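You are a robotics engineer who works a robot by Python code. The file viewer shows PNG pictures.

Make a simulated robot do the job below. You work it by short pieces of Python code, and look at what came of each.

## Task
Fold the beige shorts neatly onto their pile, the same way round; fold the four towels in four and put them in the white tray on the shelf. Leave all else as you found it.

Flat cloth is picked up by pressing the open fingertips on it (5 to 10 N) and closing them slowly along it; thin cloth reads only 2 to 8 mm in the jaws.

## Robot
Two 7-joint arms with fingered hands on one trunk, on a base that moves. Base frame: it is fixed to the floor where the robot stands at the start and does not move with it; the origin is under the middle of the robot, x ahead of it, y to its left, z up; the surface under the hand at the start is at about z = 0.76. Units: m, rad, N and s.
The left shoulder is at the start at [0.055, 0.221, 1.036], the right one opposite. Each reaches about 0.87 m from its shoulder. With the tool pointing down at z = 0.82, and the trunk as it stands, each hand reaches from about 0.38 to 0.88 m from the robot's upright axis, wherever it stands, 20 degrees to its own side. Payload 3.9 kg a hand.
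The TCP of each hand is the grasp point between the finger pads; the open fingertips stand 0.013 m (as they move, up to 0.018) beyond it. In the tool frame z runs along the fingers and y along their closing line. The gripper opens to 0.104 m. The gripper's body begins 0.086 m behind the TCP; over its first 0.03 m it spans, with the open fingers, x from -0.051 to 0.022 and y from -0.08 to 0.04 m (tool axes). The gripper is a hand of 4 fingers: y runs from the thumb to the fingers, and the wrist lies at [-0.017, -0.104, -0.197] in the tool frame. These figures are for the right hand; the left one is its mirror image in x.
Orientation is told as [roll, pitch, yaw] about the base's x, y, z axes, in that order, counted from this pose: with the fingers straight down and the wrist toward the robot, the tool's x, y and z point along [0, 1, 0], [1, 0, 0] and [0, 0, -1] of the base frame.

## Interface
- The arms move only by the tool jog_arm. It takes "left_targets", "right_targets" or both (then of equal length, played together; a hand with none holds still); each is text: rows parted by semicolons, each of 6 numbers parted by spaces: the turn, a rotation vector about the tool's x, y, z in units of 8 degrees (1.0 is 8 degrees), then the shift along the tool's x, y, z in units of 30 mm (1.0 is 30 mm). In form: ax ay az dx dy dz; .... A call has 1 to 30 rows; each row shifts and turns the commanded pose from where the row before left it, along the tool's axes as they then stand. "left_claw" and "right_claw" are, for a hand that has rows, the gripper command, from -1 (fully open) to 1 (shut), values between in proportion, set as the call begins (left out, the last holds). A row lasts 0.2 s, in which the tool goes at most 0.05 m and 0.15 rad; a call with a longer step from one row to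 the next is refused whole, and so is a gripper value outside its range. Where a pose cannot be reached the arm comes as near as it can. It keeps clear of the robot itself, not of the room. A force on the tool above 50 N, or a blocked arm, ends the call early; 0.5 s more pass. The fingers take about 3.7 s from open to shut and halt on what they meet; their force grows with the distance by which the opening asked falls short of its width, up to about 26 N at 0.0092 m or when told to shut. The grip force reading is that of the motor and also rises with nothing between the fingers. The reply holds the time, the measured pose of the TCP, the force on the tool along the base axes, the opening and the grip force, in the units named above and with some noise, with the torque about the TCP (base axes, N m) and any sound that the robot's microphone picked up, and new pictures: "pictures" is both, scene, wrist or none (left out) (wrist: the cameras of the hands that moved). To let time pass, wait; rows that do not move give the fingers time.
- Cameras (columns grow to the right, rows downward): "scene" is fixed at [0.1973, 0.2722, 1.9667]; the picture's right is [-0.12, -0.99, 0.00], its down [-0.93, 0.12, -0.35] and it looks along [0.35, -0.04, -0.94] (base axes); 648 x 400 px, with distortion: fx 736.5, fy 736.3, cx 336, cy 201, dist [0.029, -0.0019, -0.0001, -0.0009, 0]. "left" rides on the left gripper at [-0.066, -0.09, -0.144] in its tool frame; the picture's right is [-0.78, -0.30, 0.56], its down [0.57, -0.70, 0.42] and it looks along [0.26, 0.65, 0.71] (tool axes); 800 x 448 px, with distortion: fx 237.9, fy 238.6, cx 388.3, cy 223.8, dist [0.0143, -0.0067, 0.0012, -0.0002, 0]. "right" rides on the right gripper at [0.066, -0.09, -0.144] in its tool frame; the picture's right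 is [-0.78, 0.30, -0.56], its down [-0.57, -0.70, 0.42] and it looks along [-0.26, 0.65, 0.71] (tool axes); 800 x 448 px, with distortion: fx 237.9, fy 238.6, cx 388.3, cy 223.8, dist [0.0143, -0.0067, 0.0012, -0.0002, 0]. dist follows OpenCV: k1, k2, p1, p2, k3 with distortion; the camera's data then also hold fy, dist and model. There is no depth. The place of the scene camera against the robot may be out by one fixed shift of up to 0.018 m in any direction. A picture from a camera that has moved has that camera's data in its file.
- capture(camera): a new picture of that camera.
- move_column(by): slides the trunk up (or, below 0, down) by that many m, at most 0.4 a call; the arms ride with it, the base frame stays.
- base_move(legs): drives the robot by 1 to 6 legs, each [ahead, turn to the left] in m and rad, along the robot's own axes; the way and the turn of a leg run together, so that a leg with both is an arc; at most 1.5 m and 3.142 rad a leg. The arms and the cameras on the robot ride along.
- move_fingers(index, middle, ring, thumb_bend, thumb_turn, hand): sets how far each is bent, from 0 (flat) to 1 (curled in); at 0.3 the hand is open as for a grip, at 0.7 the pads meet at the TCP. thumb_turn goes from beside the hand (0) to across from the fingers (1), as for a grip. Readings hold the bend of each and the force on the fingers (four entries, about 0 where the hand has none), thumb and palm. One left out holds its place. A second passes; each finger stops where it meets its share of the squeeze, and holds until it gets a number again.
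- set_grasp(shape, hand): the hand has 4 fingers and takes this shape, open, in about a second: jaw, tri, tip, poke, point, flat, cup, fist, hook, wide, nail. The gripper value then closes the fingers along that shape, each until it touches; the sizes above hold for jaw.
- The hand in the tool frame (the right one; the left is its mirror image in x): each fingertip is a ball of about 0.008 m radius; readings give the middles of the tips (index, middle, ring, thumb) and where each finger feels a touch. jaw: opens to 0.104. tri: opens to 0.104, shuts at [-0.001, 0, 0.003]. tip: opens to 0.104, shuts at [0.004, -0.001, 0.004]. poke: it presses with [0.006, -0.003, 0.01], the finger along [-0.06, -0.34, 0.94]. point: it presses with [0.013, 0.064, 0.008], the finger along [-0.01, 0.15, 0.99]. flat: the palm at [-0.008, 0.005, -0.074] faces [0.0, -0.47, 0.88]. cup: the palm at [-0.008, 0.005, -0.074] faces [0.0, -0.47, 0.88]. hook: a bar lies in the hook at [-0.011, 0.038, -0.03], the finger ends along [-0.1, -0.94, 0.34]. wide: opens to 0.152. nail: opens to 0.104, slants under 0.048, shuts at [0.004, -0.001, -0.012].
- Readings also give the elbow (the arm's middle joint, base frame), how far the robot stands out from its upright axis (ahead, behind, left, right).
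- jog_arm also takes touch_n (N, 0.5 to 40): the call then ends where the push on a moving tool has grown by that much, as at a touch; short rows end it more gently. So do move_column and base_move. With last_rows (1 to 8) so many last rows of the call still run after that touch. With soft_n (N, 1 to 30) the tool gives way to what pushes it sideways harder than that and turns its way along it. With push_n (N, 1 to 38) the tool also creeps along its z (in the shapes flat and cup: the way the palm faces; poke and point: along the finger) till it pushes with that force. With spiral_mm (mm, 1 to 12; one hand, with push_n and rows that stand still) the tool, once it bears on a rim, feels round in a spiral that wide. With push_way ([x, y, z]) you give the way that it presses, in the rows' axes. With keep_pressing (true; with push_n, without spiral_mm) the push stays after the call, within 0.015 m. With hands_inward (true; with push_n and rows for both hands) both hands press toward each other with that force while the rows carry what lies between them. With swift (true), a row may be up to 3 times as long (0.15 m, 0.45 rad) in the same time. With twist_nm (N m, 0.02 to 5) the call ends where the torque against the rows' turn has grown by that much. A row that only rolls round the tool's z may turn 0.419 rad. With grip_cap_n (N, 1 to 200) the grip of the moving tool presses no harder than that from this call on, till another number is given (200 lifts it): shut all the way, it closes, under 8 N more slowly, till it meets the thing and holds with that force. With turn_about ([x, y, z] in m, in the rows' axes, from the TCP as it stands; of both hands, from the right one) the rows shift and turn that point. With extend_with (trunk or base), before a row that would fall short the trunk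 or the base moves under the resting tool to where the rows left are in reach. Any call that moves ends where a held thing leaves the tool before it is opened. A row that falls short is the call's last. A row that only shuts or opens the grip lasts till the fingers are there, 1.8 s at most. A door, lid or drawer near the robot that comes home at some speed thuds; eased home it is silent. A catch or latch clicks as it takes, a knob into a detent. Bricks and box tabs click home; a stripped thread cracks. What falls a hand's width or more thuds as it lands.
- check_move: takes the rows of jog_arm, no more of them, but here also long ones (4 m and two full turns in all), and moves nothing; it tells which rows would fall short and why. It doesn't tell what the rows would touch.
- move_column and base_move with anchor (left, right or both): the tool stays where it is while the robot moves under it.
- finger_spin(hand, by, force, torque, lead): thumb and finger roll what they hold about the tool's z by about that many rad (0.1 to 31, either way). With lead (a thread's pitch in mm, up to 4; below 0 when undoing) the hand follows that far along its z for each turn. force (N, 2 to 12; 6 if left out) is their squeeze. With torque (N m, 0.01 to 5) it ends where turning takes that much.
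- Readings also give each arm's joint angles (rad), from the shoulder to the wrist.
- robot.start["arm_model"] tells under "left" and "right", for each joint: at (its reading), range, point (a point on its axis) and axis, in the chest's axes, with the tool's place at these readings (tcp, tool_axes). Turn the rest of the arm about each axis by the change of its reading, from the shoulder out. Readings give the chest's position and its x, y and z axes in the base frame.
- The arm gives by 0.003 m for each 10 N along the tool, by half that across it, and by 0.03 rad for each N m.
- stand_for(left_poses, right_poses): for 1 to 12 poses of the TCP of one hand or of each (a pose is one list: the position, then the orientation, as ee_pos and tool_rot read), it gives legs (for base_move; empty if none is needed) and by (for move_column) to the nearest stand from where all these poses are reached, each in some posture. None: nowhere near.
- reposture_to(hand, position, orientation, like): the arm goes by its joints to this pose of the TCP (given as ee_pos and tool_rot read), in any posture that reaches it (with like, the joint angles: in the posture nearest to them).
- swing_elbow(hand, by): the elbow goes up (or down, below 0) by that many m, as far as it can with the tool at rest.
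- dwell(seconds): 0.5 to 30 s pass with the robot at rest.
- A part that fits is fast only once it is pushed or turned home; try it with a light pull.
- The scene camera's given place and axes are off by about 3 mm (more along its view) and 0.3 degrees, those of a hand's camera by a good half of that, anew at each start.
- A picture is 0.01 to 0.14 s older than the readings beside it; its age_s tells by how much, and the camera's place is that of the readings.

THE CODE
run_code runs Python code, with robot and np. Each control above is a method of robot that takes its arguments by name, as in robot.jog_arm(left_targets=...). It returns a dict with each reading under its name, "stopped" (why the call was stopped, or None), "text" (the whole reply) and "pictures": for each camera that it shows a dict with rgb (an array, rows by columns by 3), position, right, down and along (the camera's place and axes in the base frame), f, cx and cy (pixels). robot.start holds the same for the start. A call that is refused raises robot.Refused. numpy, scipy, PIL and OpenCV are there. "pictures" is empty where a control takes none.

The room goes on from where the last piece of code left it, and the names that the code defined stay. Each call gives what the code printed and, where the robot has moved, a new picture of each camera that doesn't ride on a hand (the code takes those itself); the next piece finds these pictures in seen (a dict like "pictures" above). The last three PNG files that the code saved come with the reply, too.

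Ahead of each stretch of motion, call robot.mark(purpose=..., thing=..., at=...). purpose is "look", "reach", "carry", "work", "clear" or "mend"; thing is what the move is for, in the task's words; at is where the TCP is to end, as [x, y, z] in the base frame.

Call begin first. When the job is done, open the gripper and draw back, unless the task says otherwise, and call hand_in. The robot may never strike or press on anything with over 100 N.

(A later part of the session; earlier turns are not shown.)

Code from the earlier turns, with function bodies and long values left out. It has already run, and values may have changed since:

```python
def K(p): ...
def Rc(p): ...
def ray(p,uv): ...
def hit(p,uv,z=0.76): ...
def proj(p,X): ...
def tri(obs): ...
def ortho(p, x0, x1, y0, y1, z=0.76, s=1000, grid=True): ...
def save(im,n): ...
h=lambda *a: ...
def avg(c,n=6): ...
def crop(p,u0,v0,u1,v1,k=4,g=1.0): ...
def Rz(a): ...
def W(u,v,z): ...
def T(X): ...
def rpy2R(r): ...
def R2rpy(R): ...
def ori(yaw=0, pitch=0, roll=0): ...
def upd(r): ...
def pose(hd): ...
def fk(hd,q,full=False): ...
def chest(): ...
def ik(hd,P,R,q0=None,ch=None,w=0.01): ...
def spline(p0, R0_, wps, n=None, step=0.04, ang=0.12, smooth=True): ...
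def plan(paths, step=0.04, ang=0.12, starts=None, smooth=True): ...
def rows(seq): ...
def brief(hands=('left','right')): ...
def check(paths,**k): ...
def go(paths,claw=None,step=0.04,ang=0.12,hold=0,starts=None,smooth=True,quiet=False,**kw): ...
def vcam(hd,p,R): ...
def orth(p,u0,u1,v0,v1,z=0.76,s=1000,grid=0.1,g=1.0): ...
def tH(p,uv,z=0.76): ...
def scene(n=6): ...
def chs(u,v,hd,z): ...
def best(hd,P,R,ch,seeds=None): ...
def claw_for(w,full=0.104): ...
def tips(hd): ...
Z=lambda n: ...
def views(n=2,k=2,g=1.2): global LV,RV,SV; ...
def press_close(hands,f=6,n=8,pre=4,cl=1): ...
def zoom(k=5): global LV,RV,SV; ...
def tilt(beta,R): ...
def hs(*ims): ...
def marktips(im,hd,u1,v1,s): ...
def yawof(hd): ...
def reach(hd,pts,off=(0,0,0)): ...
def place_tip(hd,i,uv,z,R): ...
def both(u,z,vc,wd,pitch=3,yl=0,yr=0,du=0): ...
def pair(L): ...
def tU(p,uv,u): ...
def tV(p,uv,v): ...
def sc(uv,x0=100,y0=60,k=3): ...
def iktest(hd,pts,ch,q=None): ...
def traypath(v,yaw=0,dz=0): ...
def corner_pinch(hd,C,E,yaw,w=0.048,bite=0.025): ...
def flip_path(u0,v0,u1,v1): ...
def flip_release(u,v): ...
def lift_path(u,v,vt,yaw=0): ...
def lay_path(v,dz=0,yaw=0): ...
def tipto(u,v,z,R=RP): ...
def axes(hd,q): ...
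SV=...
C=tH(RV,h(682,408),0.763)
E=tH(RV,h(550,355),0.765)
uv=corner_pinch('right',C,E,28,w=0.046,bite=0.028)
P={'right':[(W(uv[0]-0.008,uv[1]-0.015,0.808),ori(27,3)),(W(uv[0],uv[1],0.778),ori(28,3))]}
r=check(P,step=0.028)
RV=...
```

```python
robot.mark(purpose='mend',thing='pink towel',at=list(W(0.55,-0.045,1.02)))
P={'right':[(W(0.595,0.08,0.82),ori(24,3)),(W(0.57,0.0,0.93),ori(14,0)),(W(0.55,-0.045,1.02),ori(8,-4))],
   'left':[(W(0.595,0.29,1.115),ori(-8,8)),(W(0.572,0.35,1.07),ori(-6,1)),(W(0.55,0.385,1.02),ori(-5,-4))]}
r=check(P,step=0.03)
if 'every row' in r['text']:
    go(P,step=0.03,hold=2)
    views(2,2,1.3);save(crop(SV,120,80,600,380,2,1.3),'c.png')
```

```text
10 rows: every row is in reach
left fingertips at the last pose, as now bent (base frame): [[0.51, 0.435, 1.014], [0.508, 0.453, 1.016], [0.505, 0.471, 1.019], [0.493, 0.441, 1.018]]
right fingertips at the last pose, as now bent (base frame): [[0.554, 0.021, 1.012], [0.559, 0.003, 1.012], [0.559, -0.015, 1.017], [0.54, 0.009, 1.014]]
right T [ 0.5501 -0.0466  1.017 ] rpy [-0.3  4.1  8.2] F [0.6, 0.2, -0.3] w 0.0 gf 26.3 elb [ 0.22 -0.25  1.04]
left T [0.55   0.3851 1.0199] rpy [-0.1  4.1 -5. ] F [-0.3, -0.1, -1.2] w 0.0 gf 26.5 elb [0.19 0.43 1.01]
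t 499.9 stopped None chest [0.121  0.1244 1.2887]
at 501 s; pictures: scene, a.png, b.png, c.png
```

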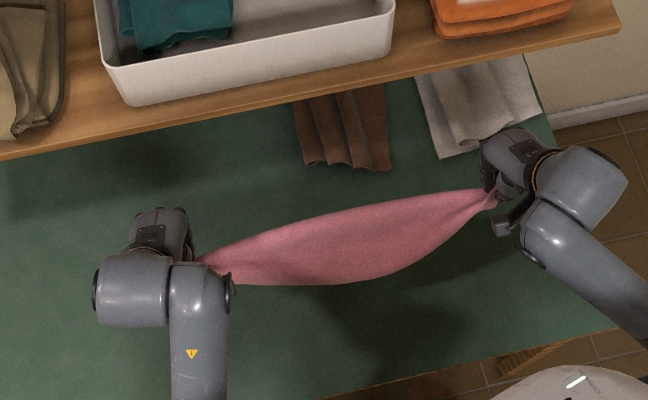

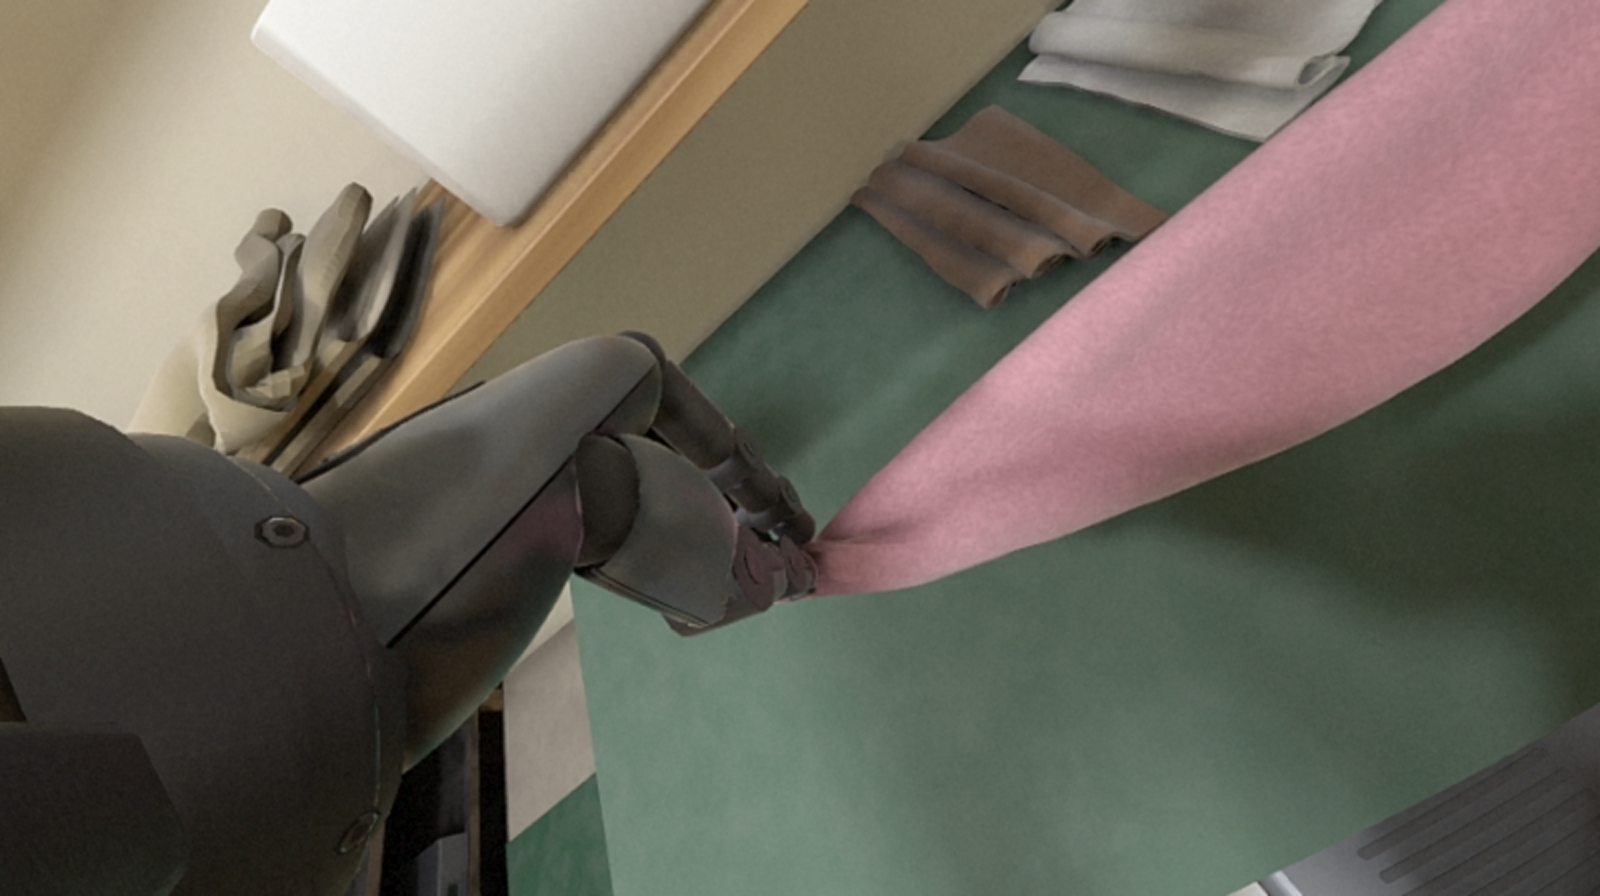

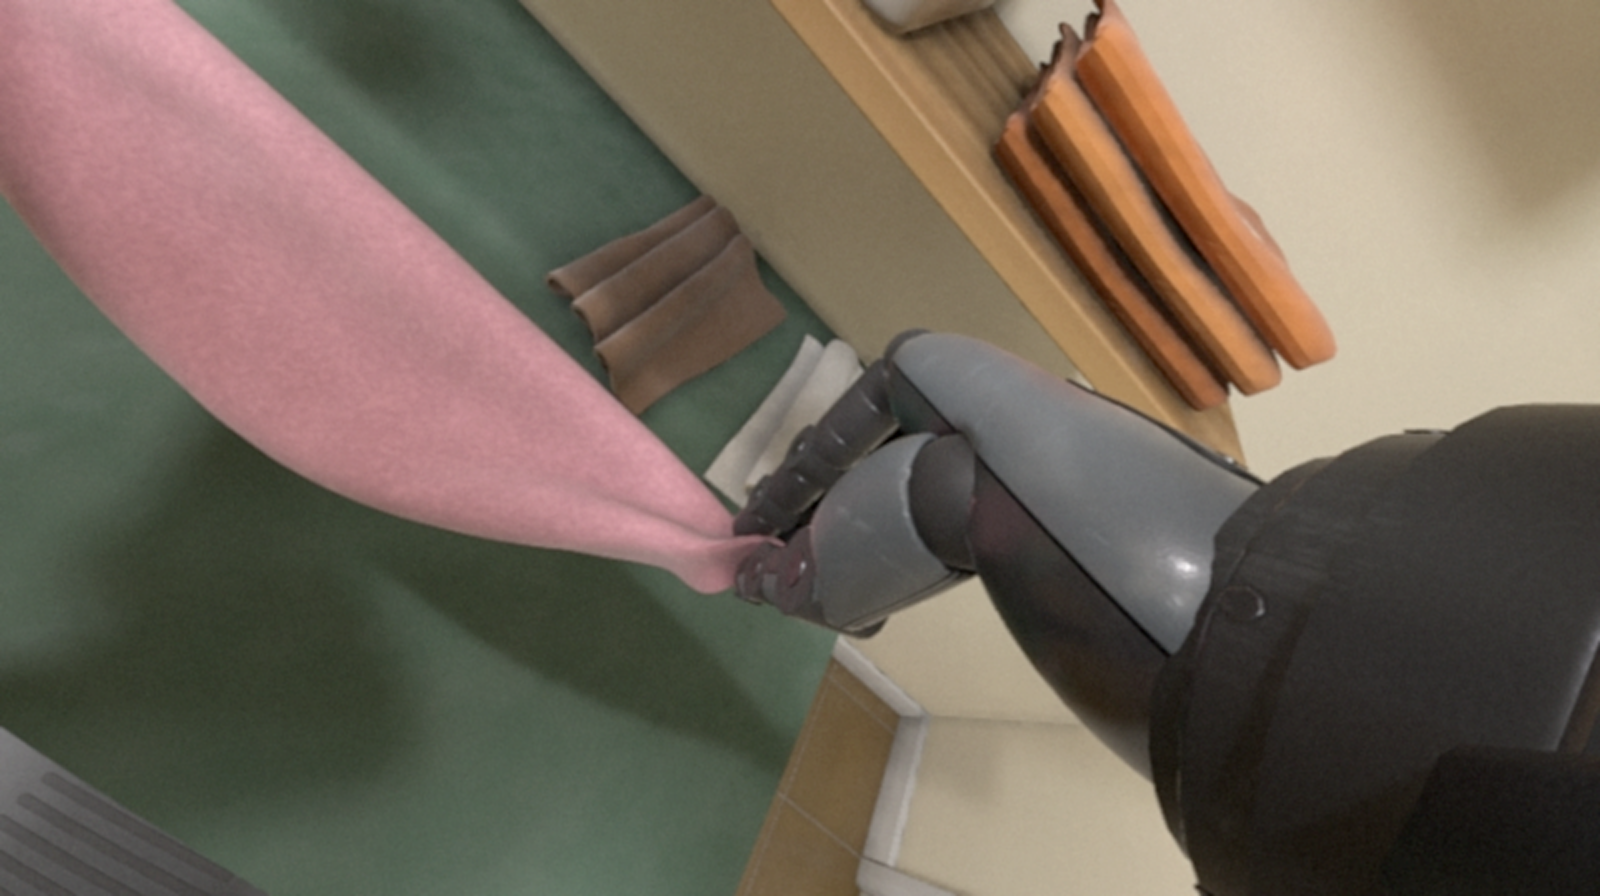

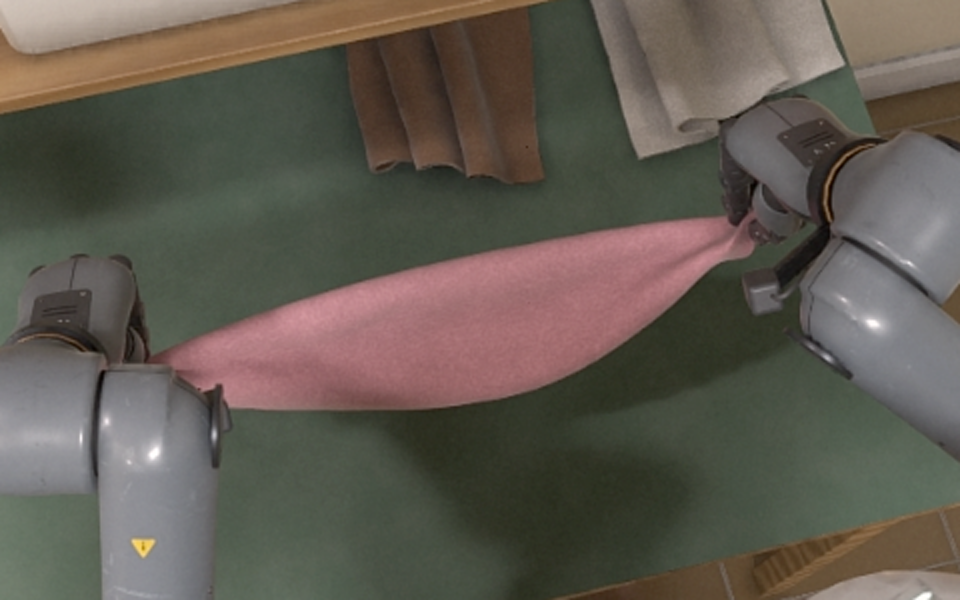

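```python
robot.mark(purpose='mend',thing='pink towel',at=list(W(0.68,-0.045,0.87)))
S=[(0.515,1.02,-13),(0.535,0.997,-8),(0.572,0.98,-2),(0.62,0.952,4),(0.66,0.908,8),(0.68,0.87,10)]
P={'right':[(W(u,-0.045,z),ori(8,p)) for u,z,p in S],'left':[(W(u,0.385,z),ori(-5,p)) for u,z,p in S]}
r=check(P,step=0.02)
if 'every row' in r['text']:
    go(P,step=0.02)
    views(2,2,1.3);save(orth(SV,0.40,0.80,-0.15,0.50,0.765,1700,0.05,1.3),'c.png')
```

```text
15 rows: every row is in reach
left fingertips at the last pose, as now bent (base frame): [[0.639, 0.449, 0.865], [0.637, 0.467, 0.865], [0.634, 0.485, 0.869], [0.623, 0.456, 0.864]]
right fingertips at the last pose, as now bent (base frame): [[0.683, 0.036, 0.866], [0.688, 0.019, 0.866], [0.687, 0.0, 0.87], [0.67, 0.024, 0.864]]
right T [ 0.6794 -0.0456  0.8695] rpy [ 0.  -9.6  7.7] F [0.4, 0.0, -0.4] w 0.0 gf 26.2 elb [ 0.21 -0.15  1.  ]
left T [0.6796 0.3849 0.8689] rpy [ 0.1 -9.5 -5.1] F [-0.5, 0.0, -0.6] w 0.0 gf 26.1 elb [0.2  0.41 1.  ]
t 504.3 stopped None chest [0.1215 0.124  1.289 ]
at 505 s; pictures: scene, a.png, b.png, c.png
```

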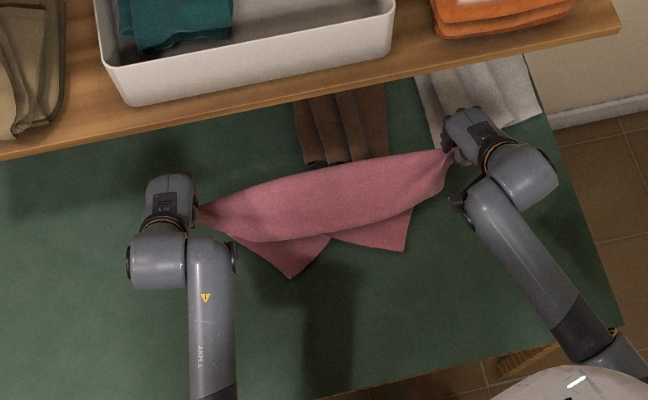

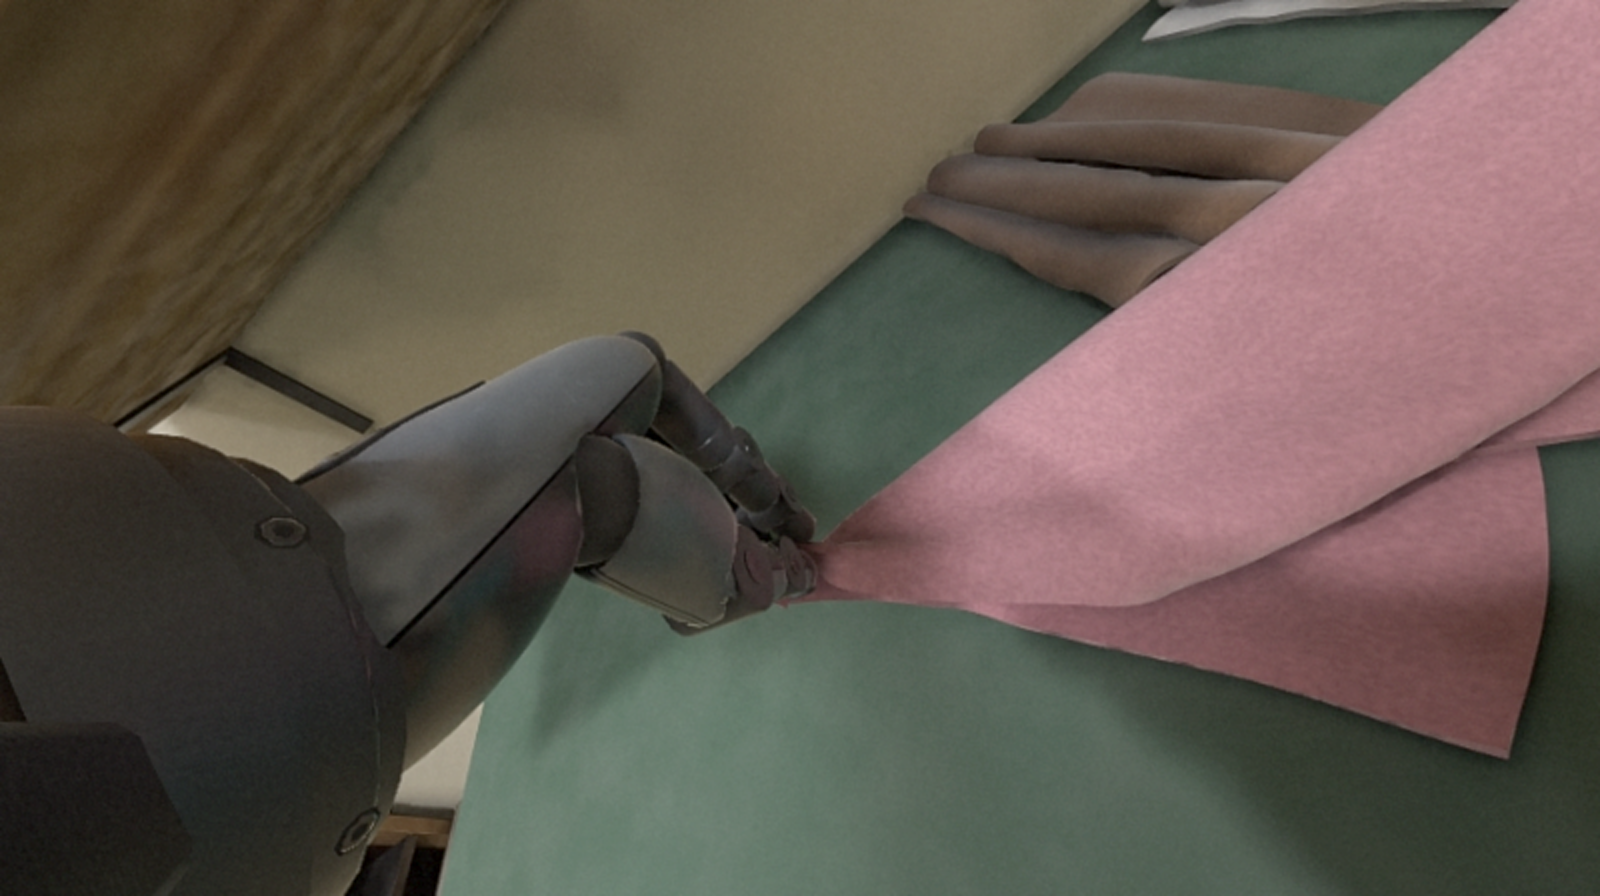

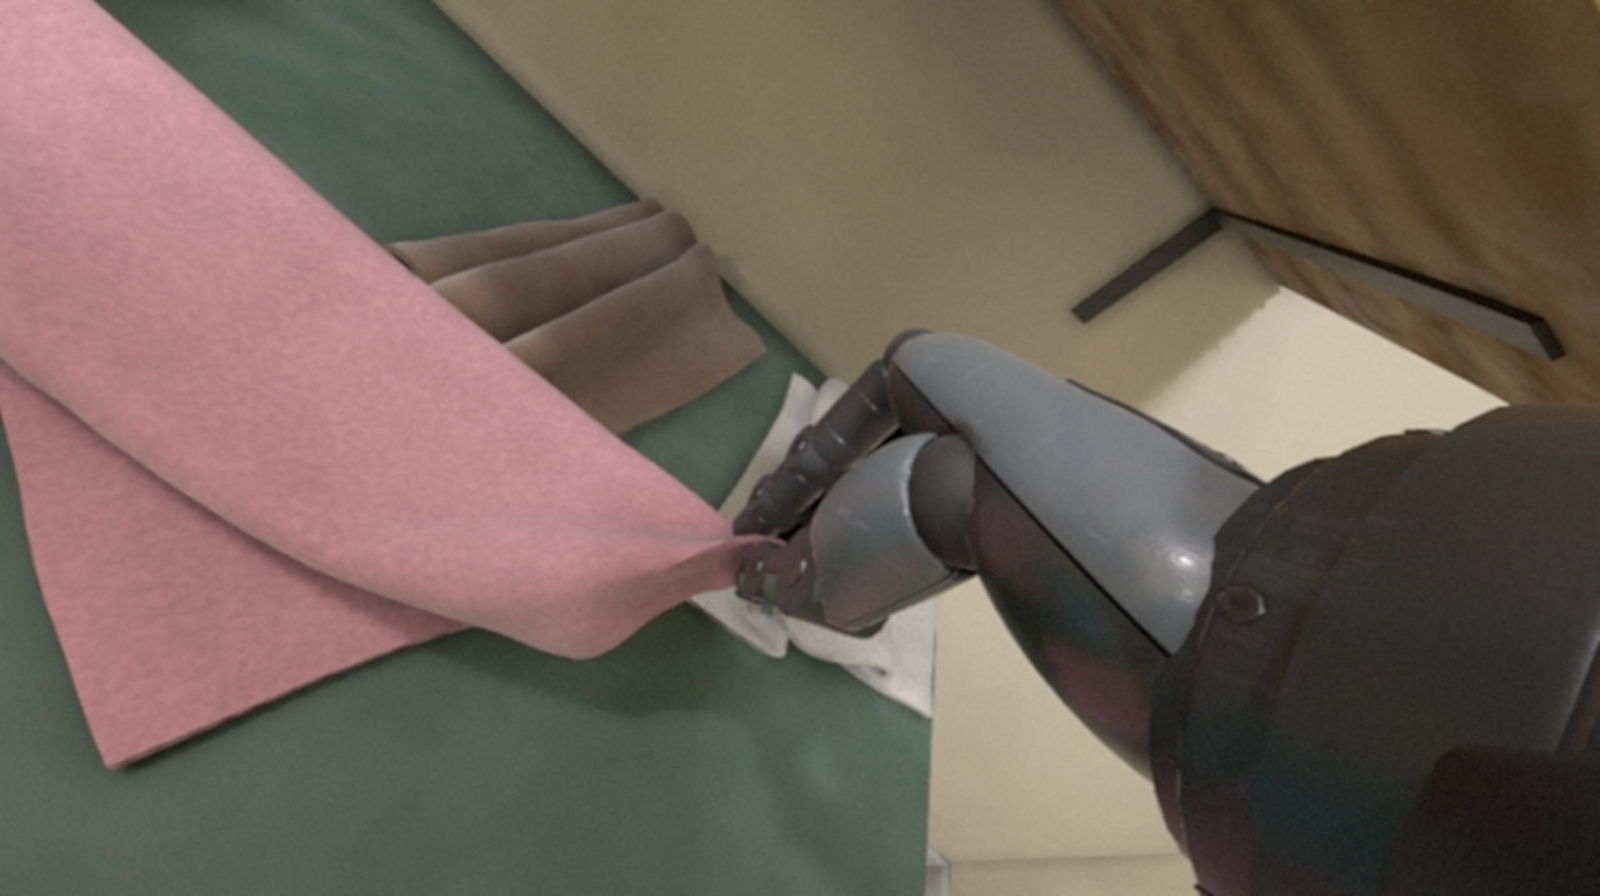

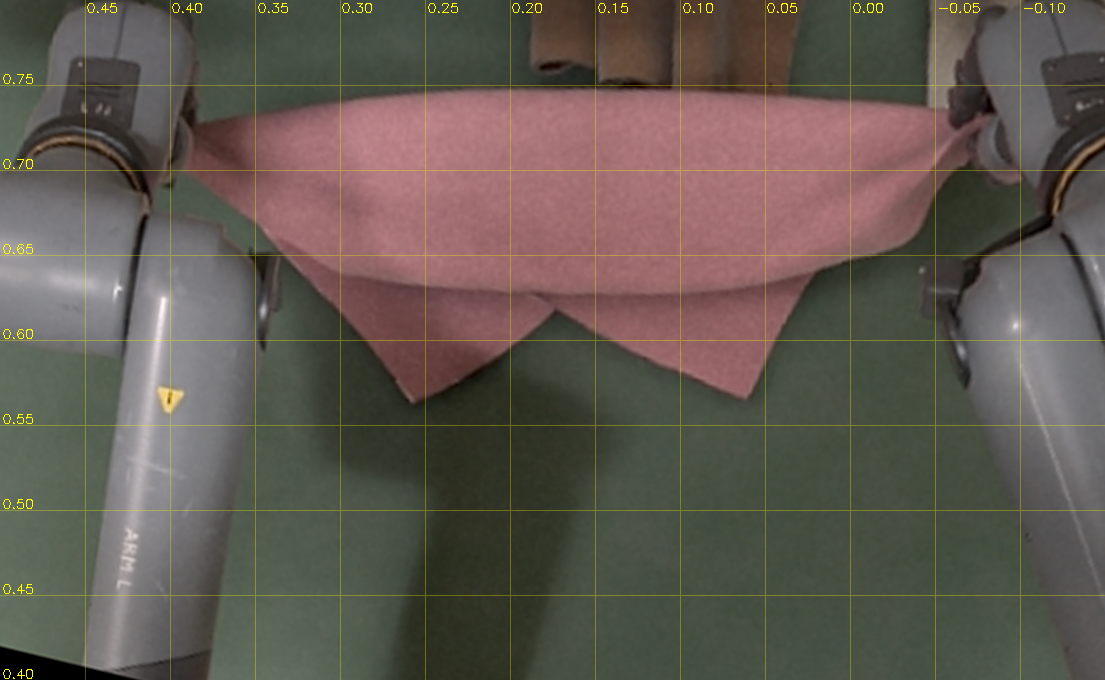

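```python
C=tH(RV,h(113,769),0.763);E=tH(RV,h(30,555),0.764);print(C.round(3),E.round(3))
robot.mark(purpose='clear',thing='pink towel',at=list(W(0.705,-0.04,0.80)))
P={'right':[(W(0.70,-0.042,0.83),ori(6,14)),(W(0.705,-0.04,0.80),ori(4,12))],'left':[(W(0.69,0.385,0.86),ori(-5,13)),(W(0.695,0.385,0.855),ori(-5,15))]}
go(P,step=0.02,quiet=True)
go({'right':[(W(0.705,-0.043,0.803),ori(4,12))]},step=0.0008,claw={'right':claw_for(0.048)},quiet=True)
uv=corner_pinch('right',C,E,-15,w=0.048,bite=0.024);print(uv)
robot.mark(purpose='reach',thing='pink towel',at=list(W(uv[0],uv[1],0.775)))
P={'right':[(W(0.685,-0.045,0.84),ori(0,10)),(W(0.62,0.02,0.845),ori(-8,5)),(W(uv[0]-0.003,uv[1]-0.012,0.82),ori(-14,3))]}
r=check(P,step=0.03)
if 'every row' in r['text']:
    go(P,step=0.03)
    views(2,2,1.3);save(orth(SV,0.40,0.80,-0.15,0.50,0.765,1700,0.05,1.3),'c.png')
```

```text
[0.56  0.062 0.763] [0.586 0.126 0.764]
[0.5926 0.078 ]
7 rows: every row is in reach
right fingertips at the last pose, as now bent (base frame): [[0.612, 0.134, 0.818], [0.609, 0.114, 0.818], [0.606, 0.093, 0.821], [0.546, 0.133, 0.815]]
right T [0.589  0.0656 0.8194] rpy [ -0.2  -2.9 -14. ] F [0.9, -0.5, -0.3] w 0.0484 gf 0.1 elb [ 0.2  -0.14  1.  ]
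t 509.4 stopped None chest [0.1211 0.124  1.289 ]
at 509 s; pictures: scene, a.png, b.png, c.png
```

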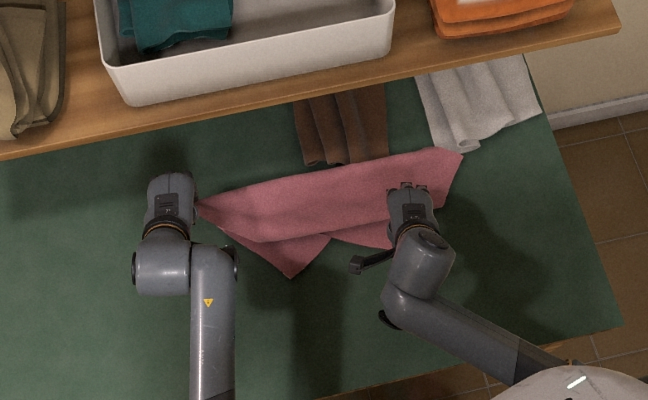

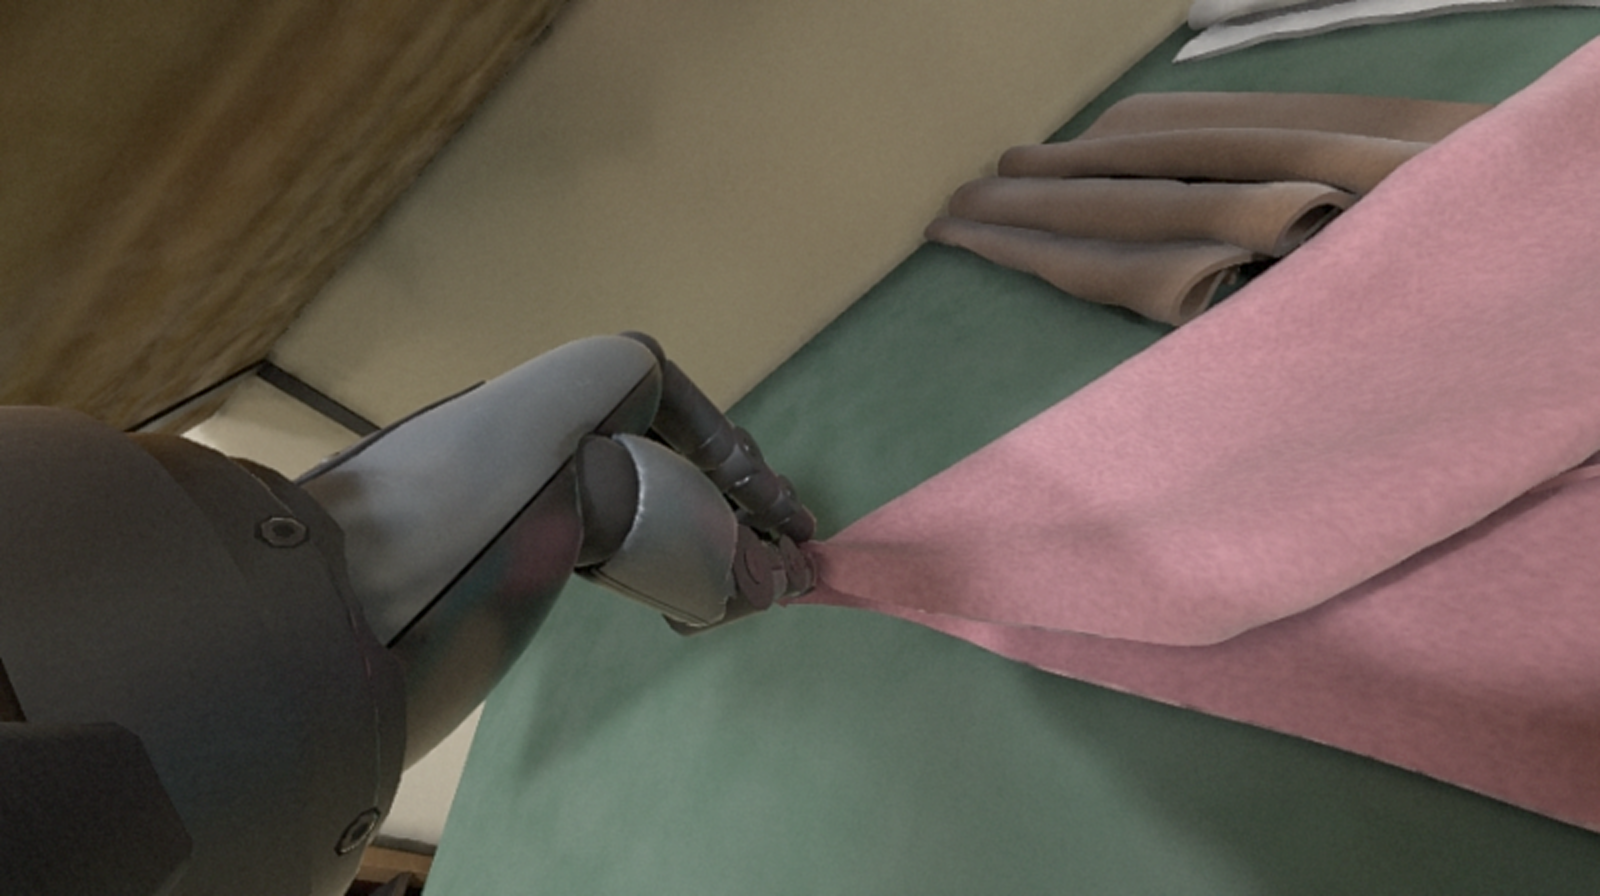

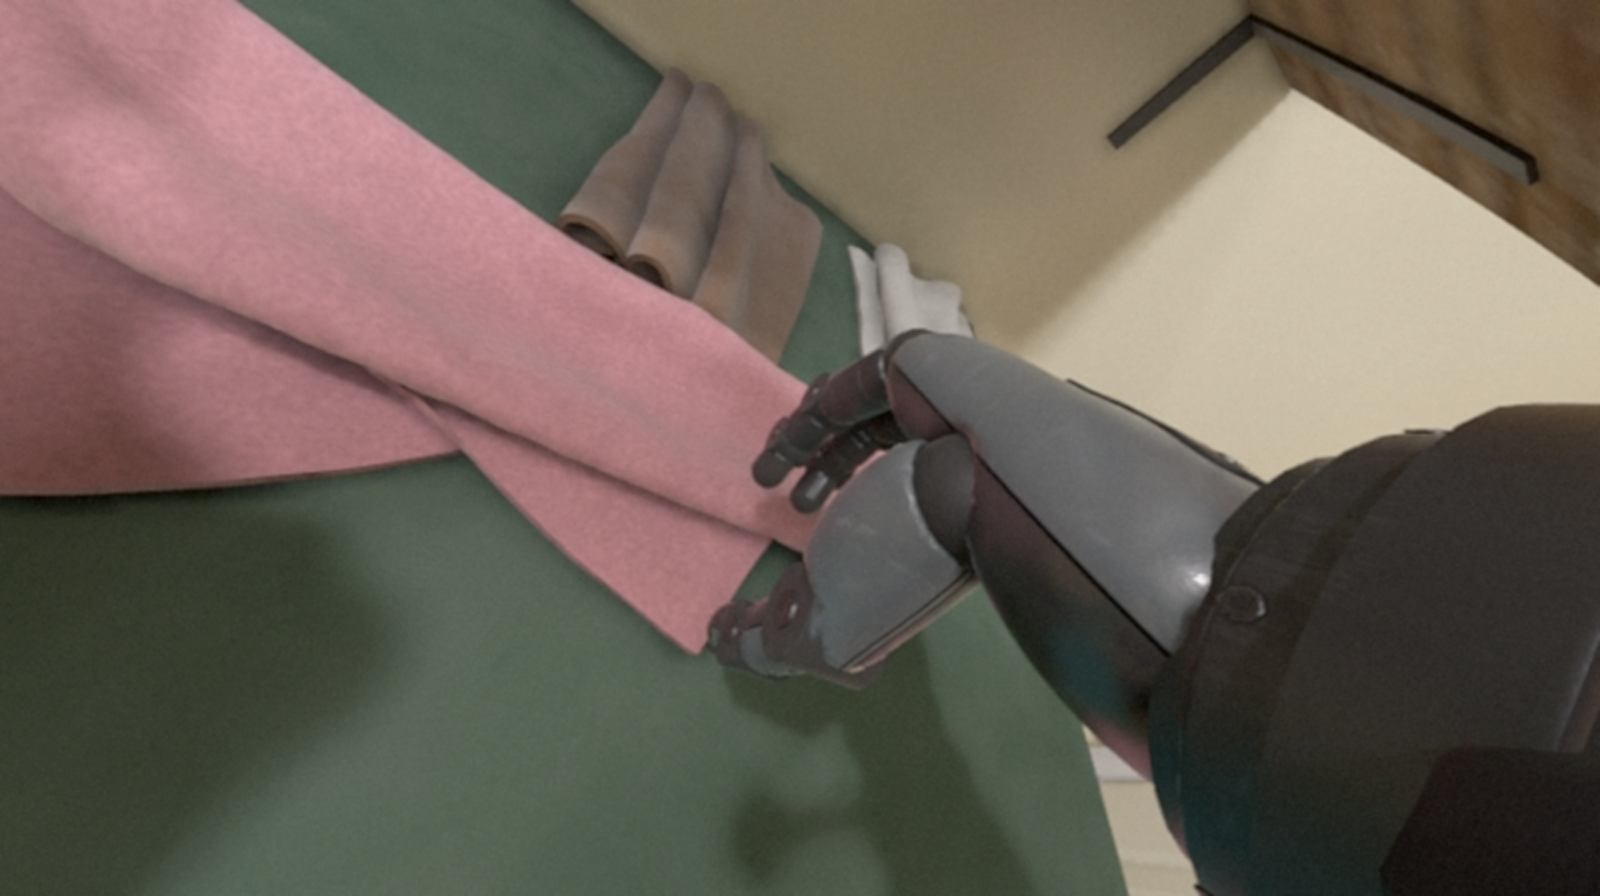

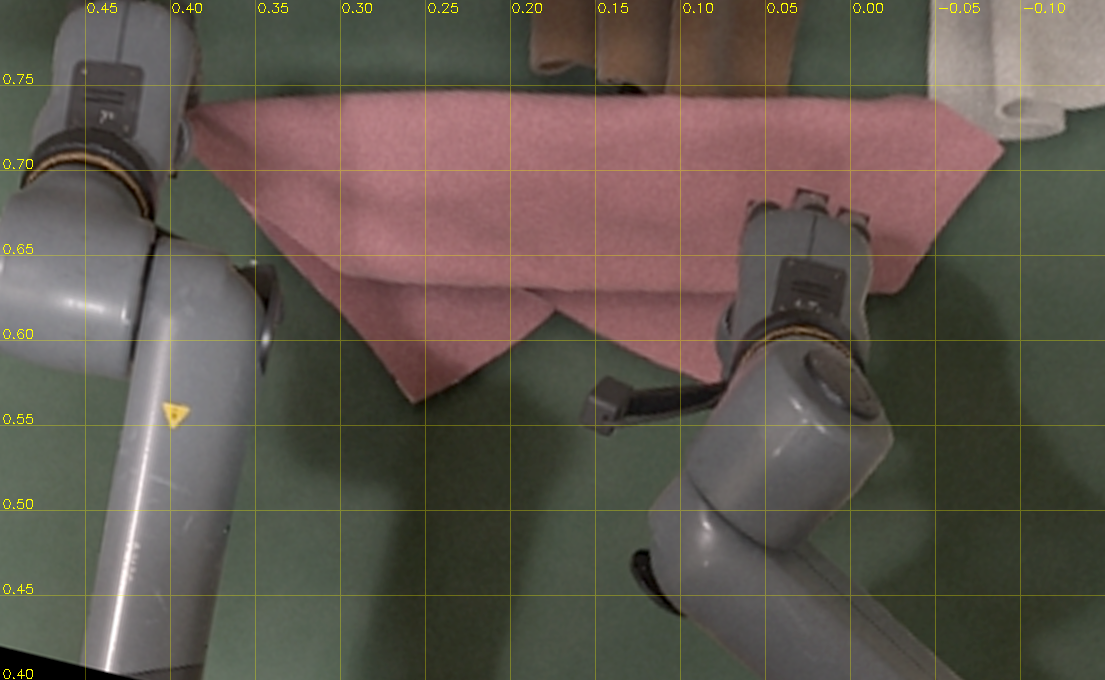

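```python
go({'right':[(W(0.574,0.078,0.795),ori(-19,3)),(W(0.578,0.080,0.781),ori(-20,3)),(W(0.583,0.079,0.777),ori(-20,3))]},step=0.015,claw={'right':claw_for(0.044)})
RV=avg('right',2);save(crop(RV,240,130,500,380,4,1.3),'a.png');print(tips('right').round(3))
press_close(['right'],f=6,n=6,pre=4)
RV=avg('right',2);save(crop(RV,240,130,500,380,4,1.3),'b.png')
```

```text
right T [0.584  0.0791 0.7773] rpy [  0.   -3.  -20.1] F [0.6, -0.1, 0.0] w 0.0438 gf 0.0 elb [ 0.23 -0.14  1.  ]
t 510.7 stopped None chest [0.1214 0.1237 1.2889]
[[0.615 0.077 0.775]
 [0.608 0.058 0.775]
 [0.601 0.039 0.778]
 [0.556 0.09  0.773]]
right T [0.5839 0.0795 0.773 ] rpy [  0.2  -3.  -20.1] F [0.6, -1.2, 5.6] w 0.0438 gf 0.0 elb [ 0.23 -0.14  1.  ]
t 511.6 stopped None chest [0.1203 0.1236 1.2891]
right T [0.5856 0.0793 0.7726] rpy [  0.3  -3.4 -20.1] F [4.5, 0.2, 5.7] w 0.0003 gf 26.5 elb [ 0.23 -0.14  1.  ]
t 515.6 stopped None chest [0.121  0.124  1.2889]
right [[0.6, 0.082, 0.769], [0.594, 0.065, 0.77], [0.581, 0.049, 0.772], [0.584, 0.08, 0.771]]
at 516 s; pictures: scene, a.png, b.png
```

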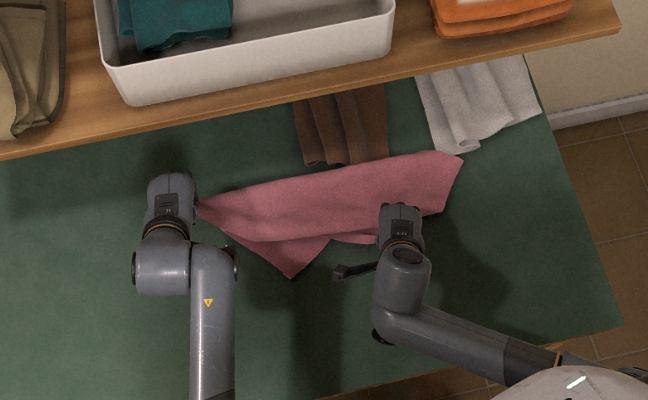

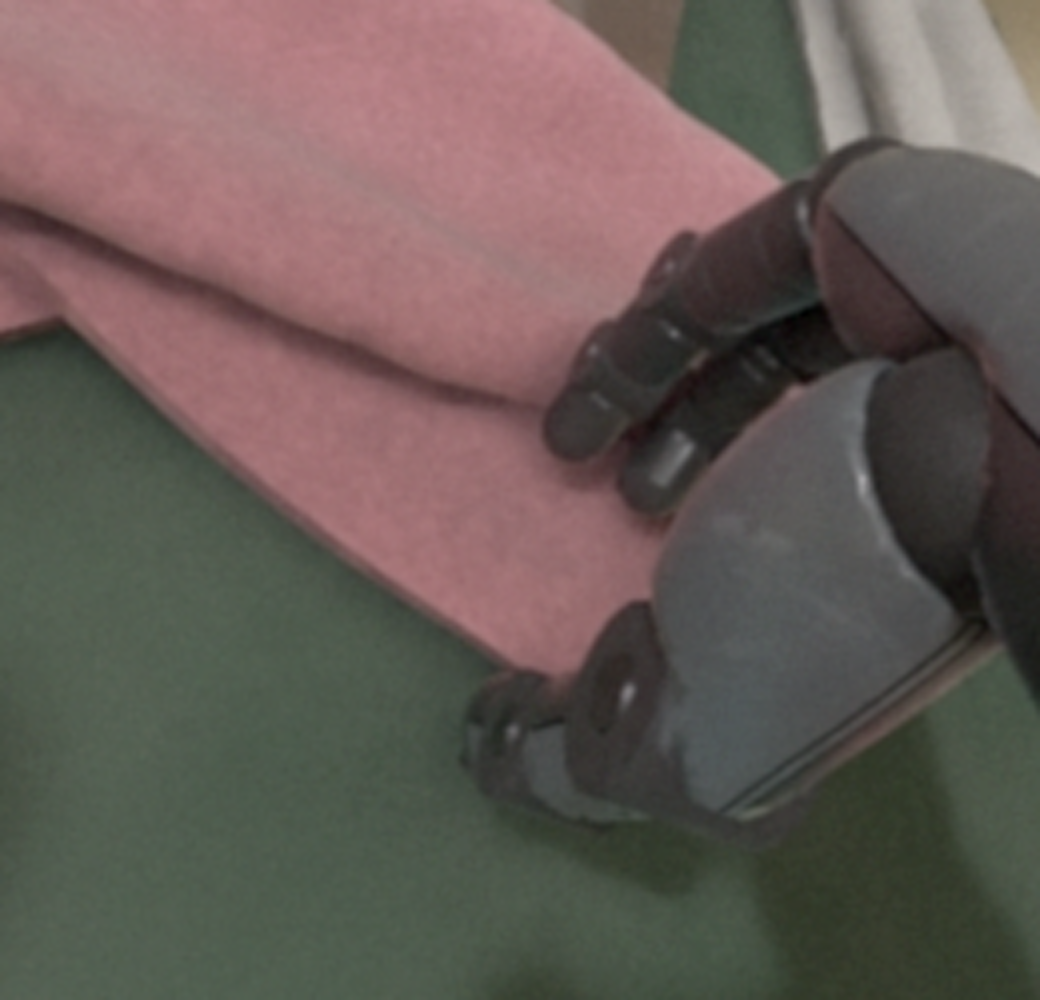

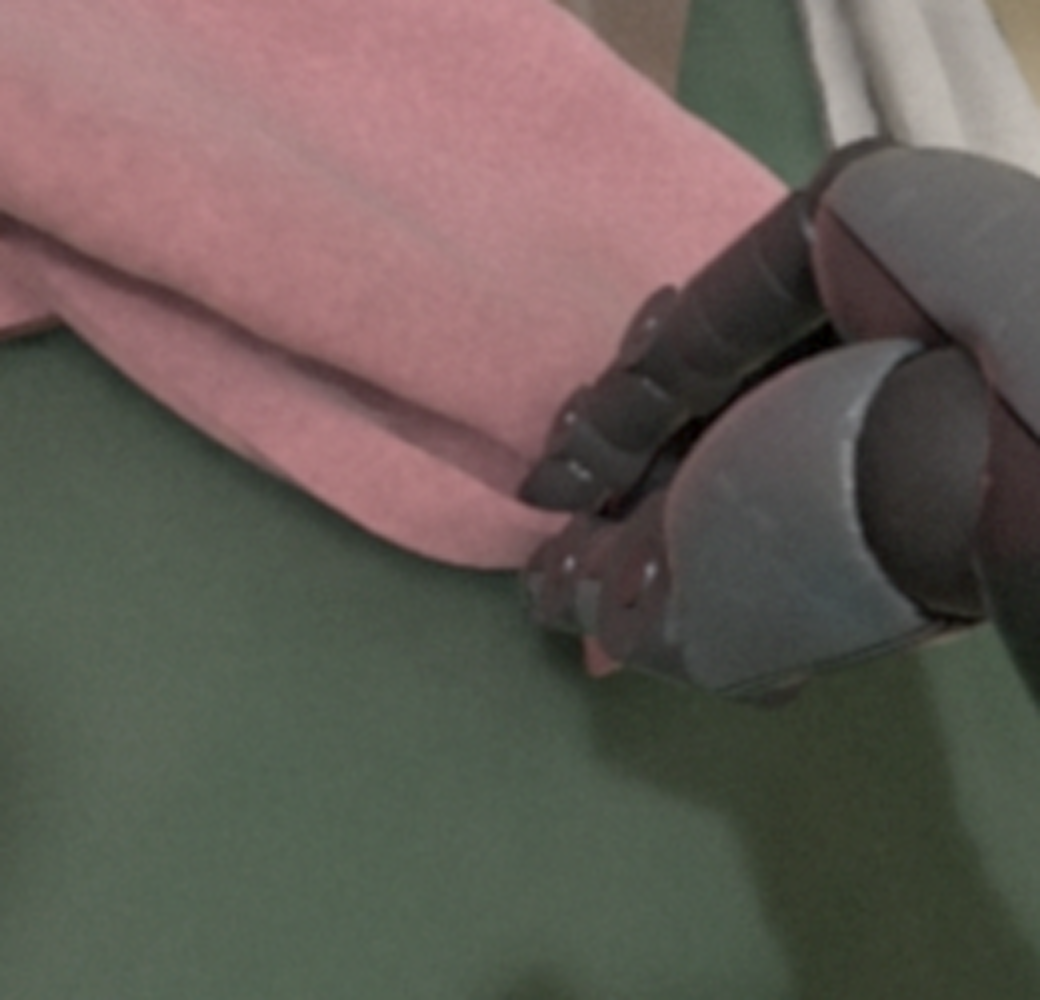

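```python
robot.mark(purpose='work',thing='pink towel',at=list(W(0.515,0.007,1.04)))
P={'right':[(W(0.575,0.045,0.83),ori(-12,2)),(W(0.55,0.018,0.93),ori(-4,-4)),(W(0.515,0.007,1.045),ori(0,-13))],
   'left':[(W(0.635,0.385,0.87),ori(-3,8)),(W(0.57,0.378,0.95),ori(0,-3)),(W(0.515,0.373,1.045),ori(0,-13))]}
r=check(P,step=0.03)
if 'every row' in r['text']:
    go(P,step=0.03,hold=2)
    views(2,2,1.3);save(crop(SV,120,80,600,380,2,1.3),'c.png')
```

```text
10 rows: left hand would fall short: row 10 (row 10: joint 4, 6 at its end (1 is at the shoulder); short by 0.004 m and 0.0 rad; another posture of the arm reaches the last pose; with extend_with the robot looks for a place from which the rows are in reach)
right hand would fall short: row 10 (row 10: joint 4, 6 at its end (1 is at the shoulder); short by 0.008 m and 0.017 rad; another posture of the arm reaches the last pose; with extend_with the robot looks for a place from which the rows are in reach)
left fingertips at the last pose, as now bent (base frame): [[0.476, 0.419, 1.039], [0.472, 0.437, 1.039], [0.469, 0.455, 1.043], [0.46, 0.426, 1.044]]
right fingertips at the last pose, as now bent (base frame): [[0.522, 0.072, 1.034], [0.525, 0.053, 1.036], [0.52, 0.033, 1.04], [0.509, 0.062, 1.041]]
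at 516 s; pictures: scene
```

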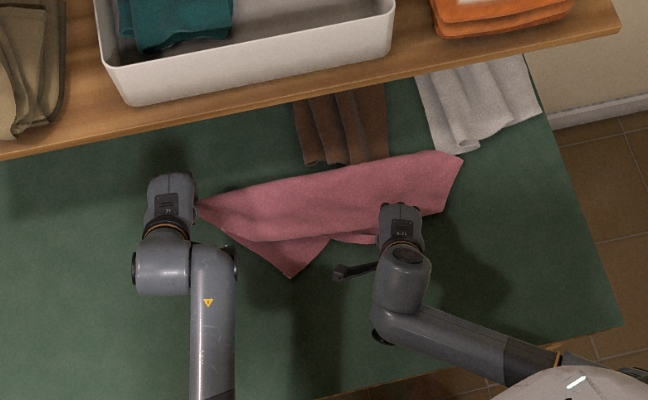

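```python
P={'right':[(W(0.575,0.045,0.83),ori(-12,2)),(W(0.555,0.018,0.93),ori(-4,-4)),(W(0.535,0.007,1.04),ori(0,-10))],
   'left':[(W(0.635,0.385,0.87),ori(-3,8)),(W(0.575,0.378,0.95),ori(0,-3)),(W(0.535,0.373,1.04),ori(0,-10))]}
r=check(P,step=0.03)
if 'every row' in r['text']:
    go(P,step=0.03,hold=2)
    views(2,2,1.3);save(crop(SV,120,80,600,380,2,1.3),'c.png')
```

```text
10 rows: every row is in reach
left fingertips at the last pose, as now bent (base frame): [[0.496, 0.422, 1.034], [0.492, 0.439, 1.034], [0.489, 0.457, 1.039], [0.48, 0.428, 1.039]]
right fingertips at the last pose, as now bent (base frame): [[0.542, 0.074, 1.03], [0.545, 0.055, 1.032], [0.54, 0.035, 1.035], [0.529, 0.064, 1.035]]
right T [0.5355 0.0072 1.0371] rpy [-0.  10.3  0.2] F [0.7, 0.8, -0.7] w 0.0 gf 25.7 elb [ 0.27 -0.19  1.02]
left T [0.5353 0.3736 1.0398] rpy [0.1 9.8 0.3] F [-0.2, -0.5, -1.1] w 0.0 gf 26.4 elb [0.22 0.42 1.01]
t 518.1 stopped None chest [0.1213 0.1239 1.289 ]
at 519 s; pictures: scene, a.png, b.png, c.png
```

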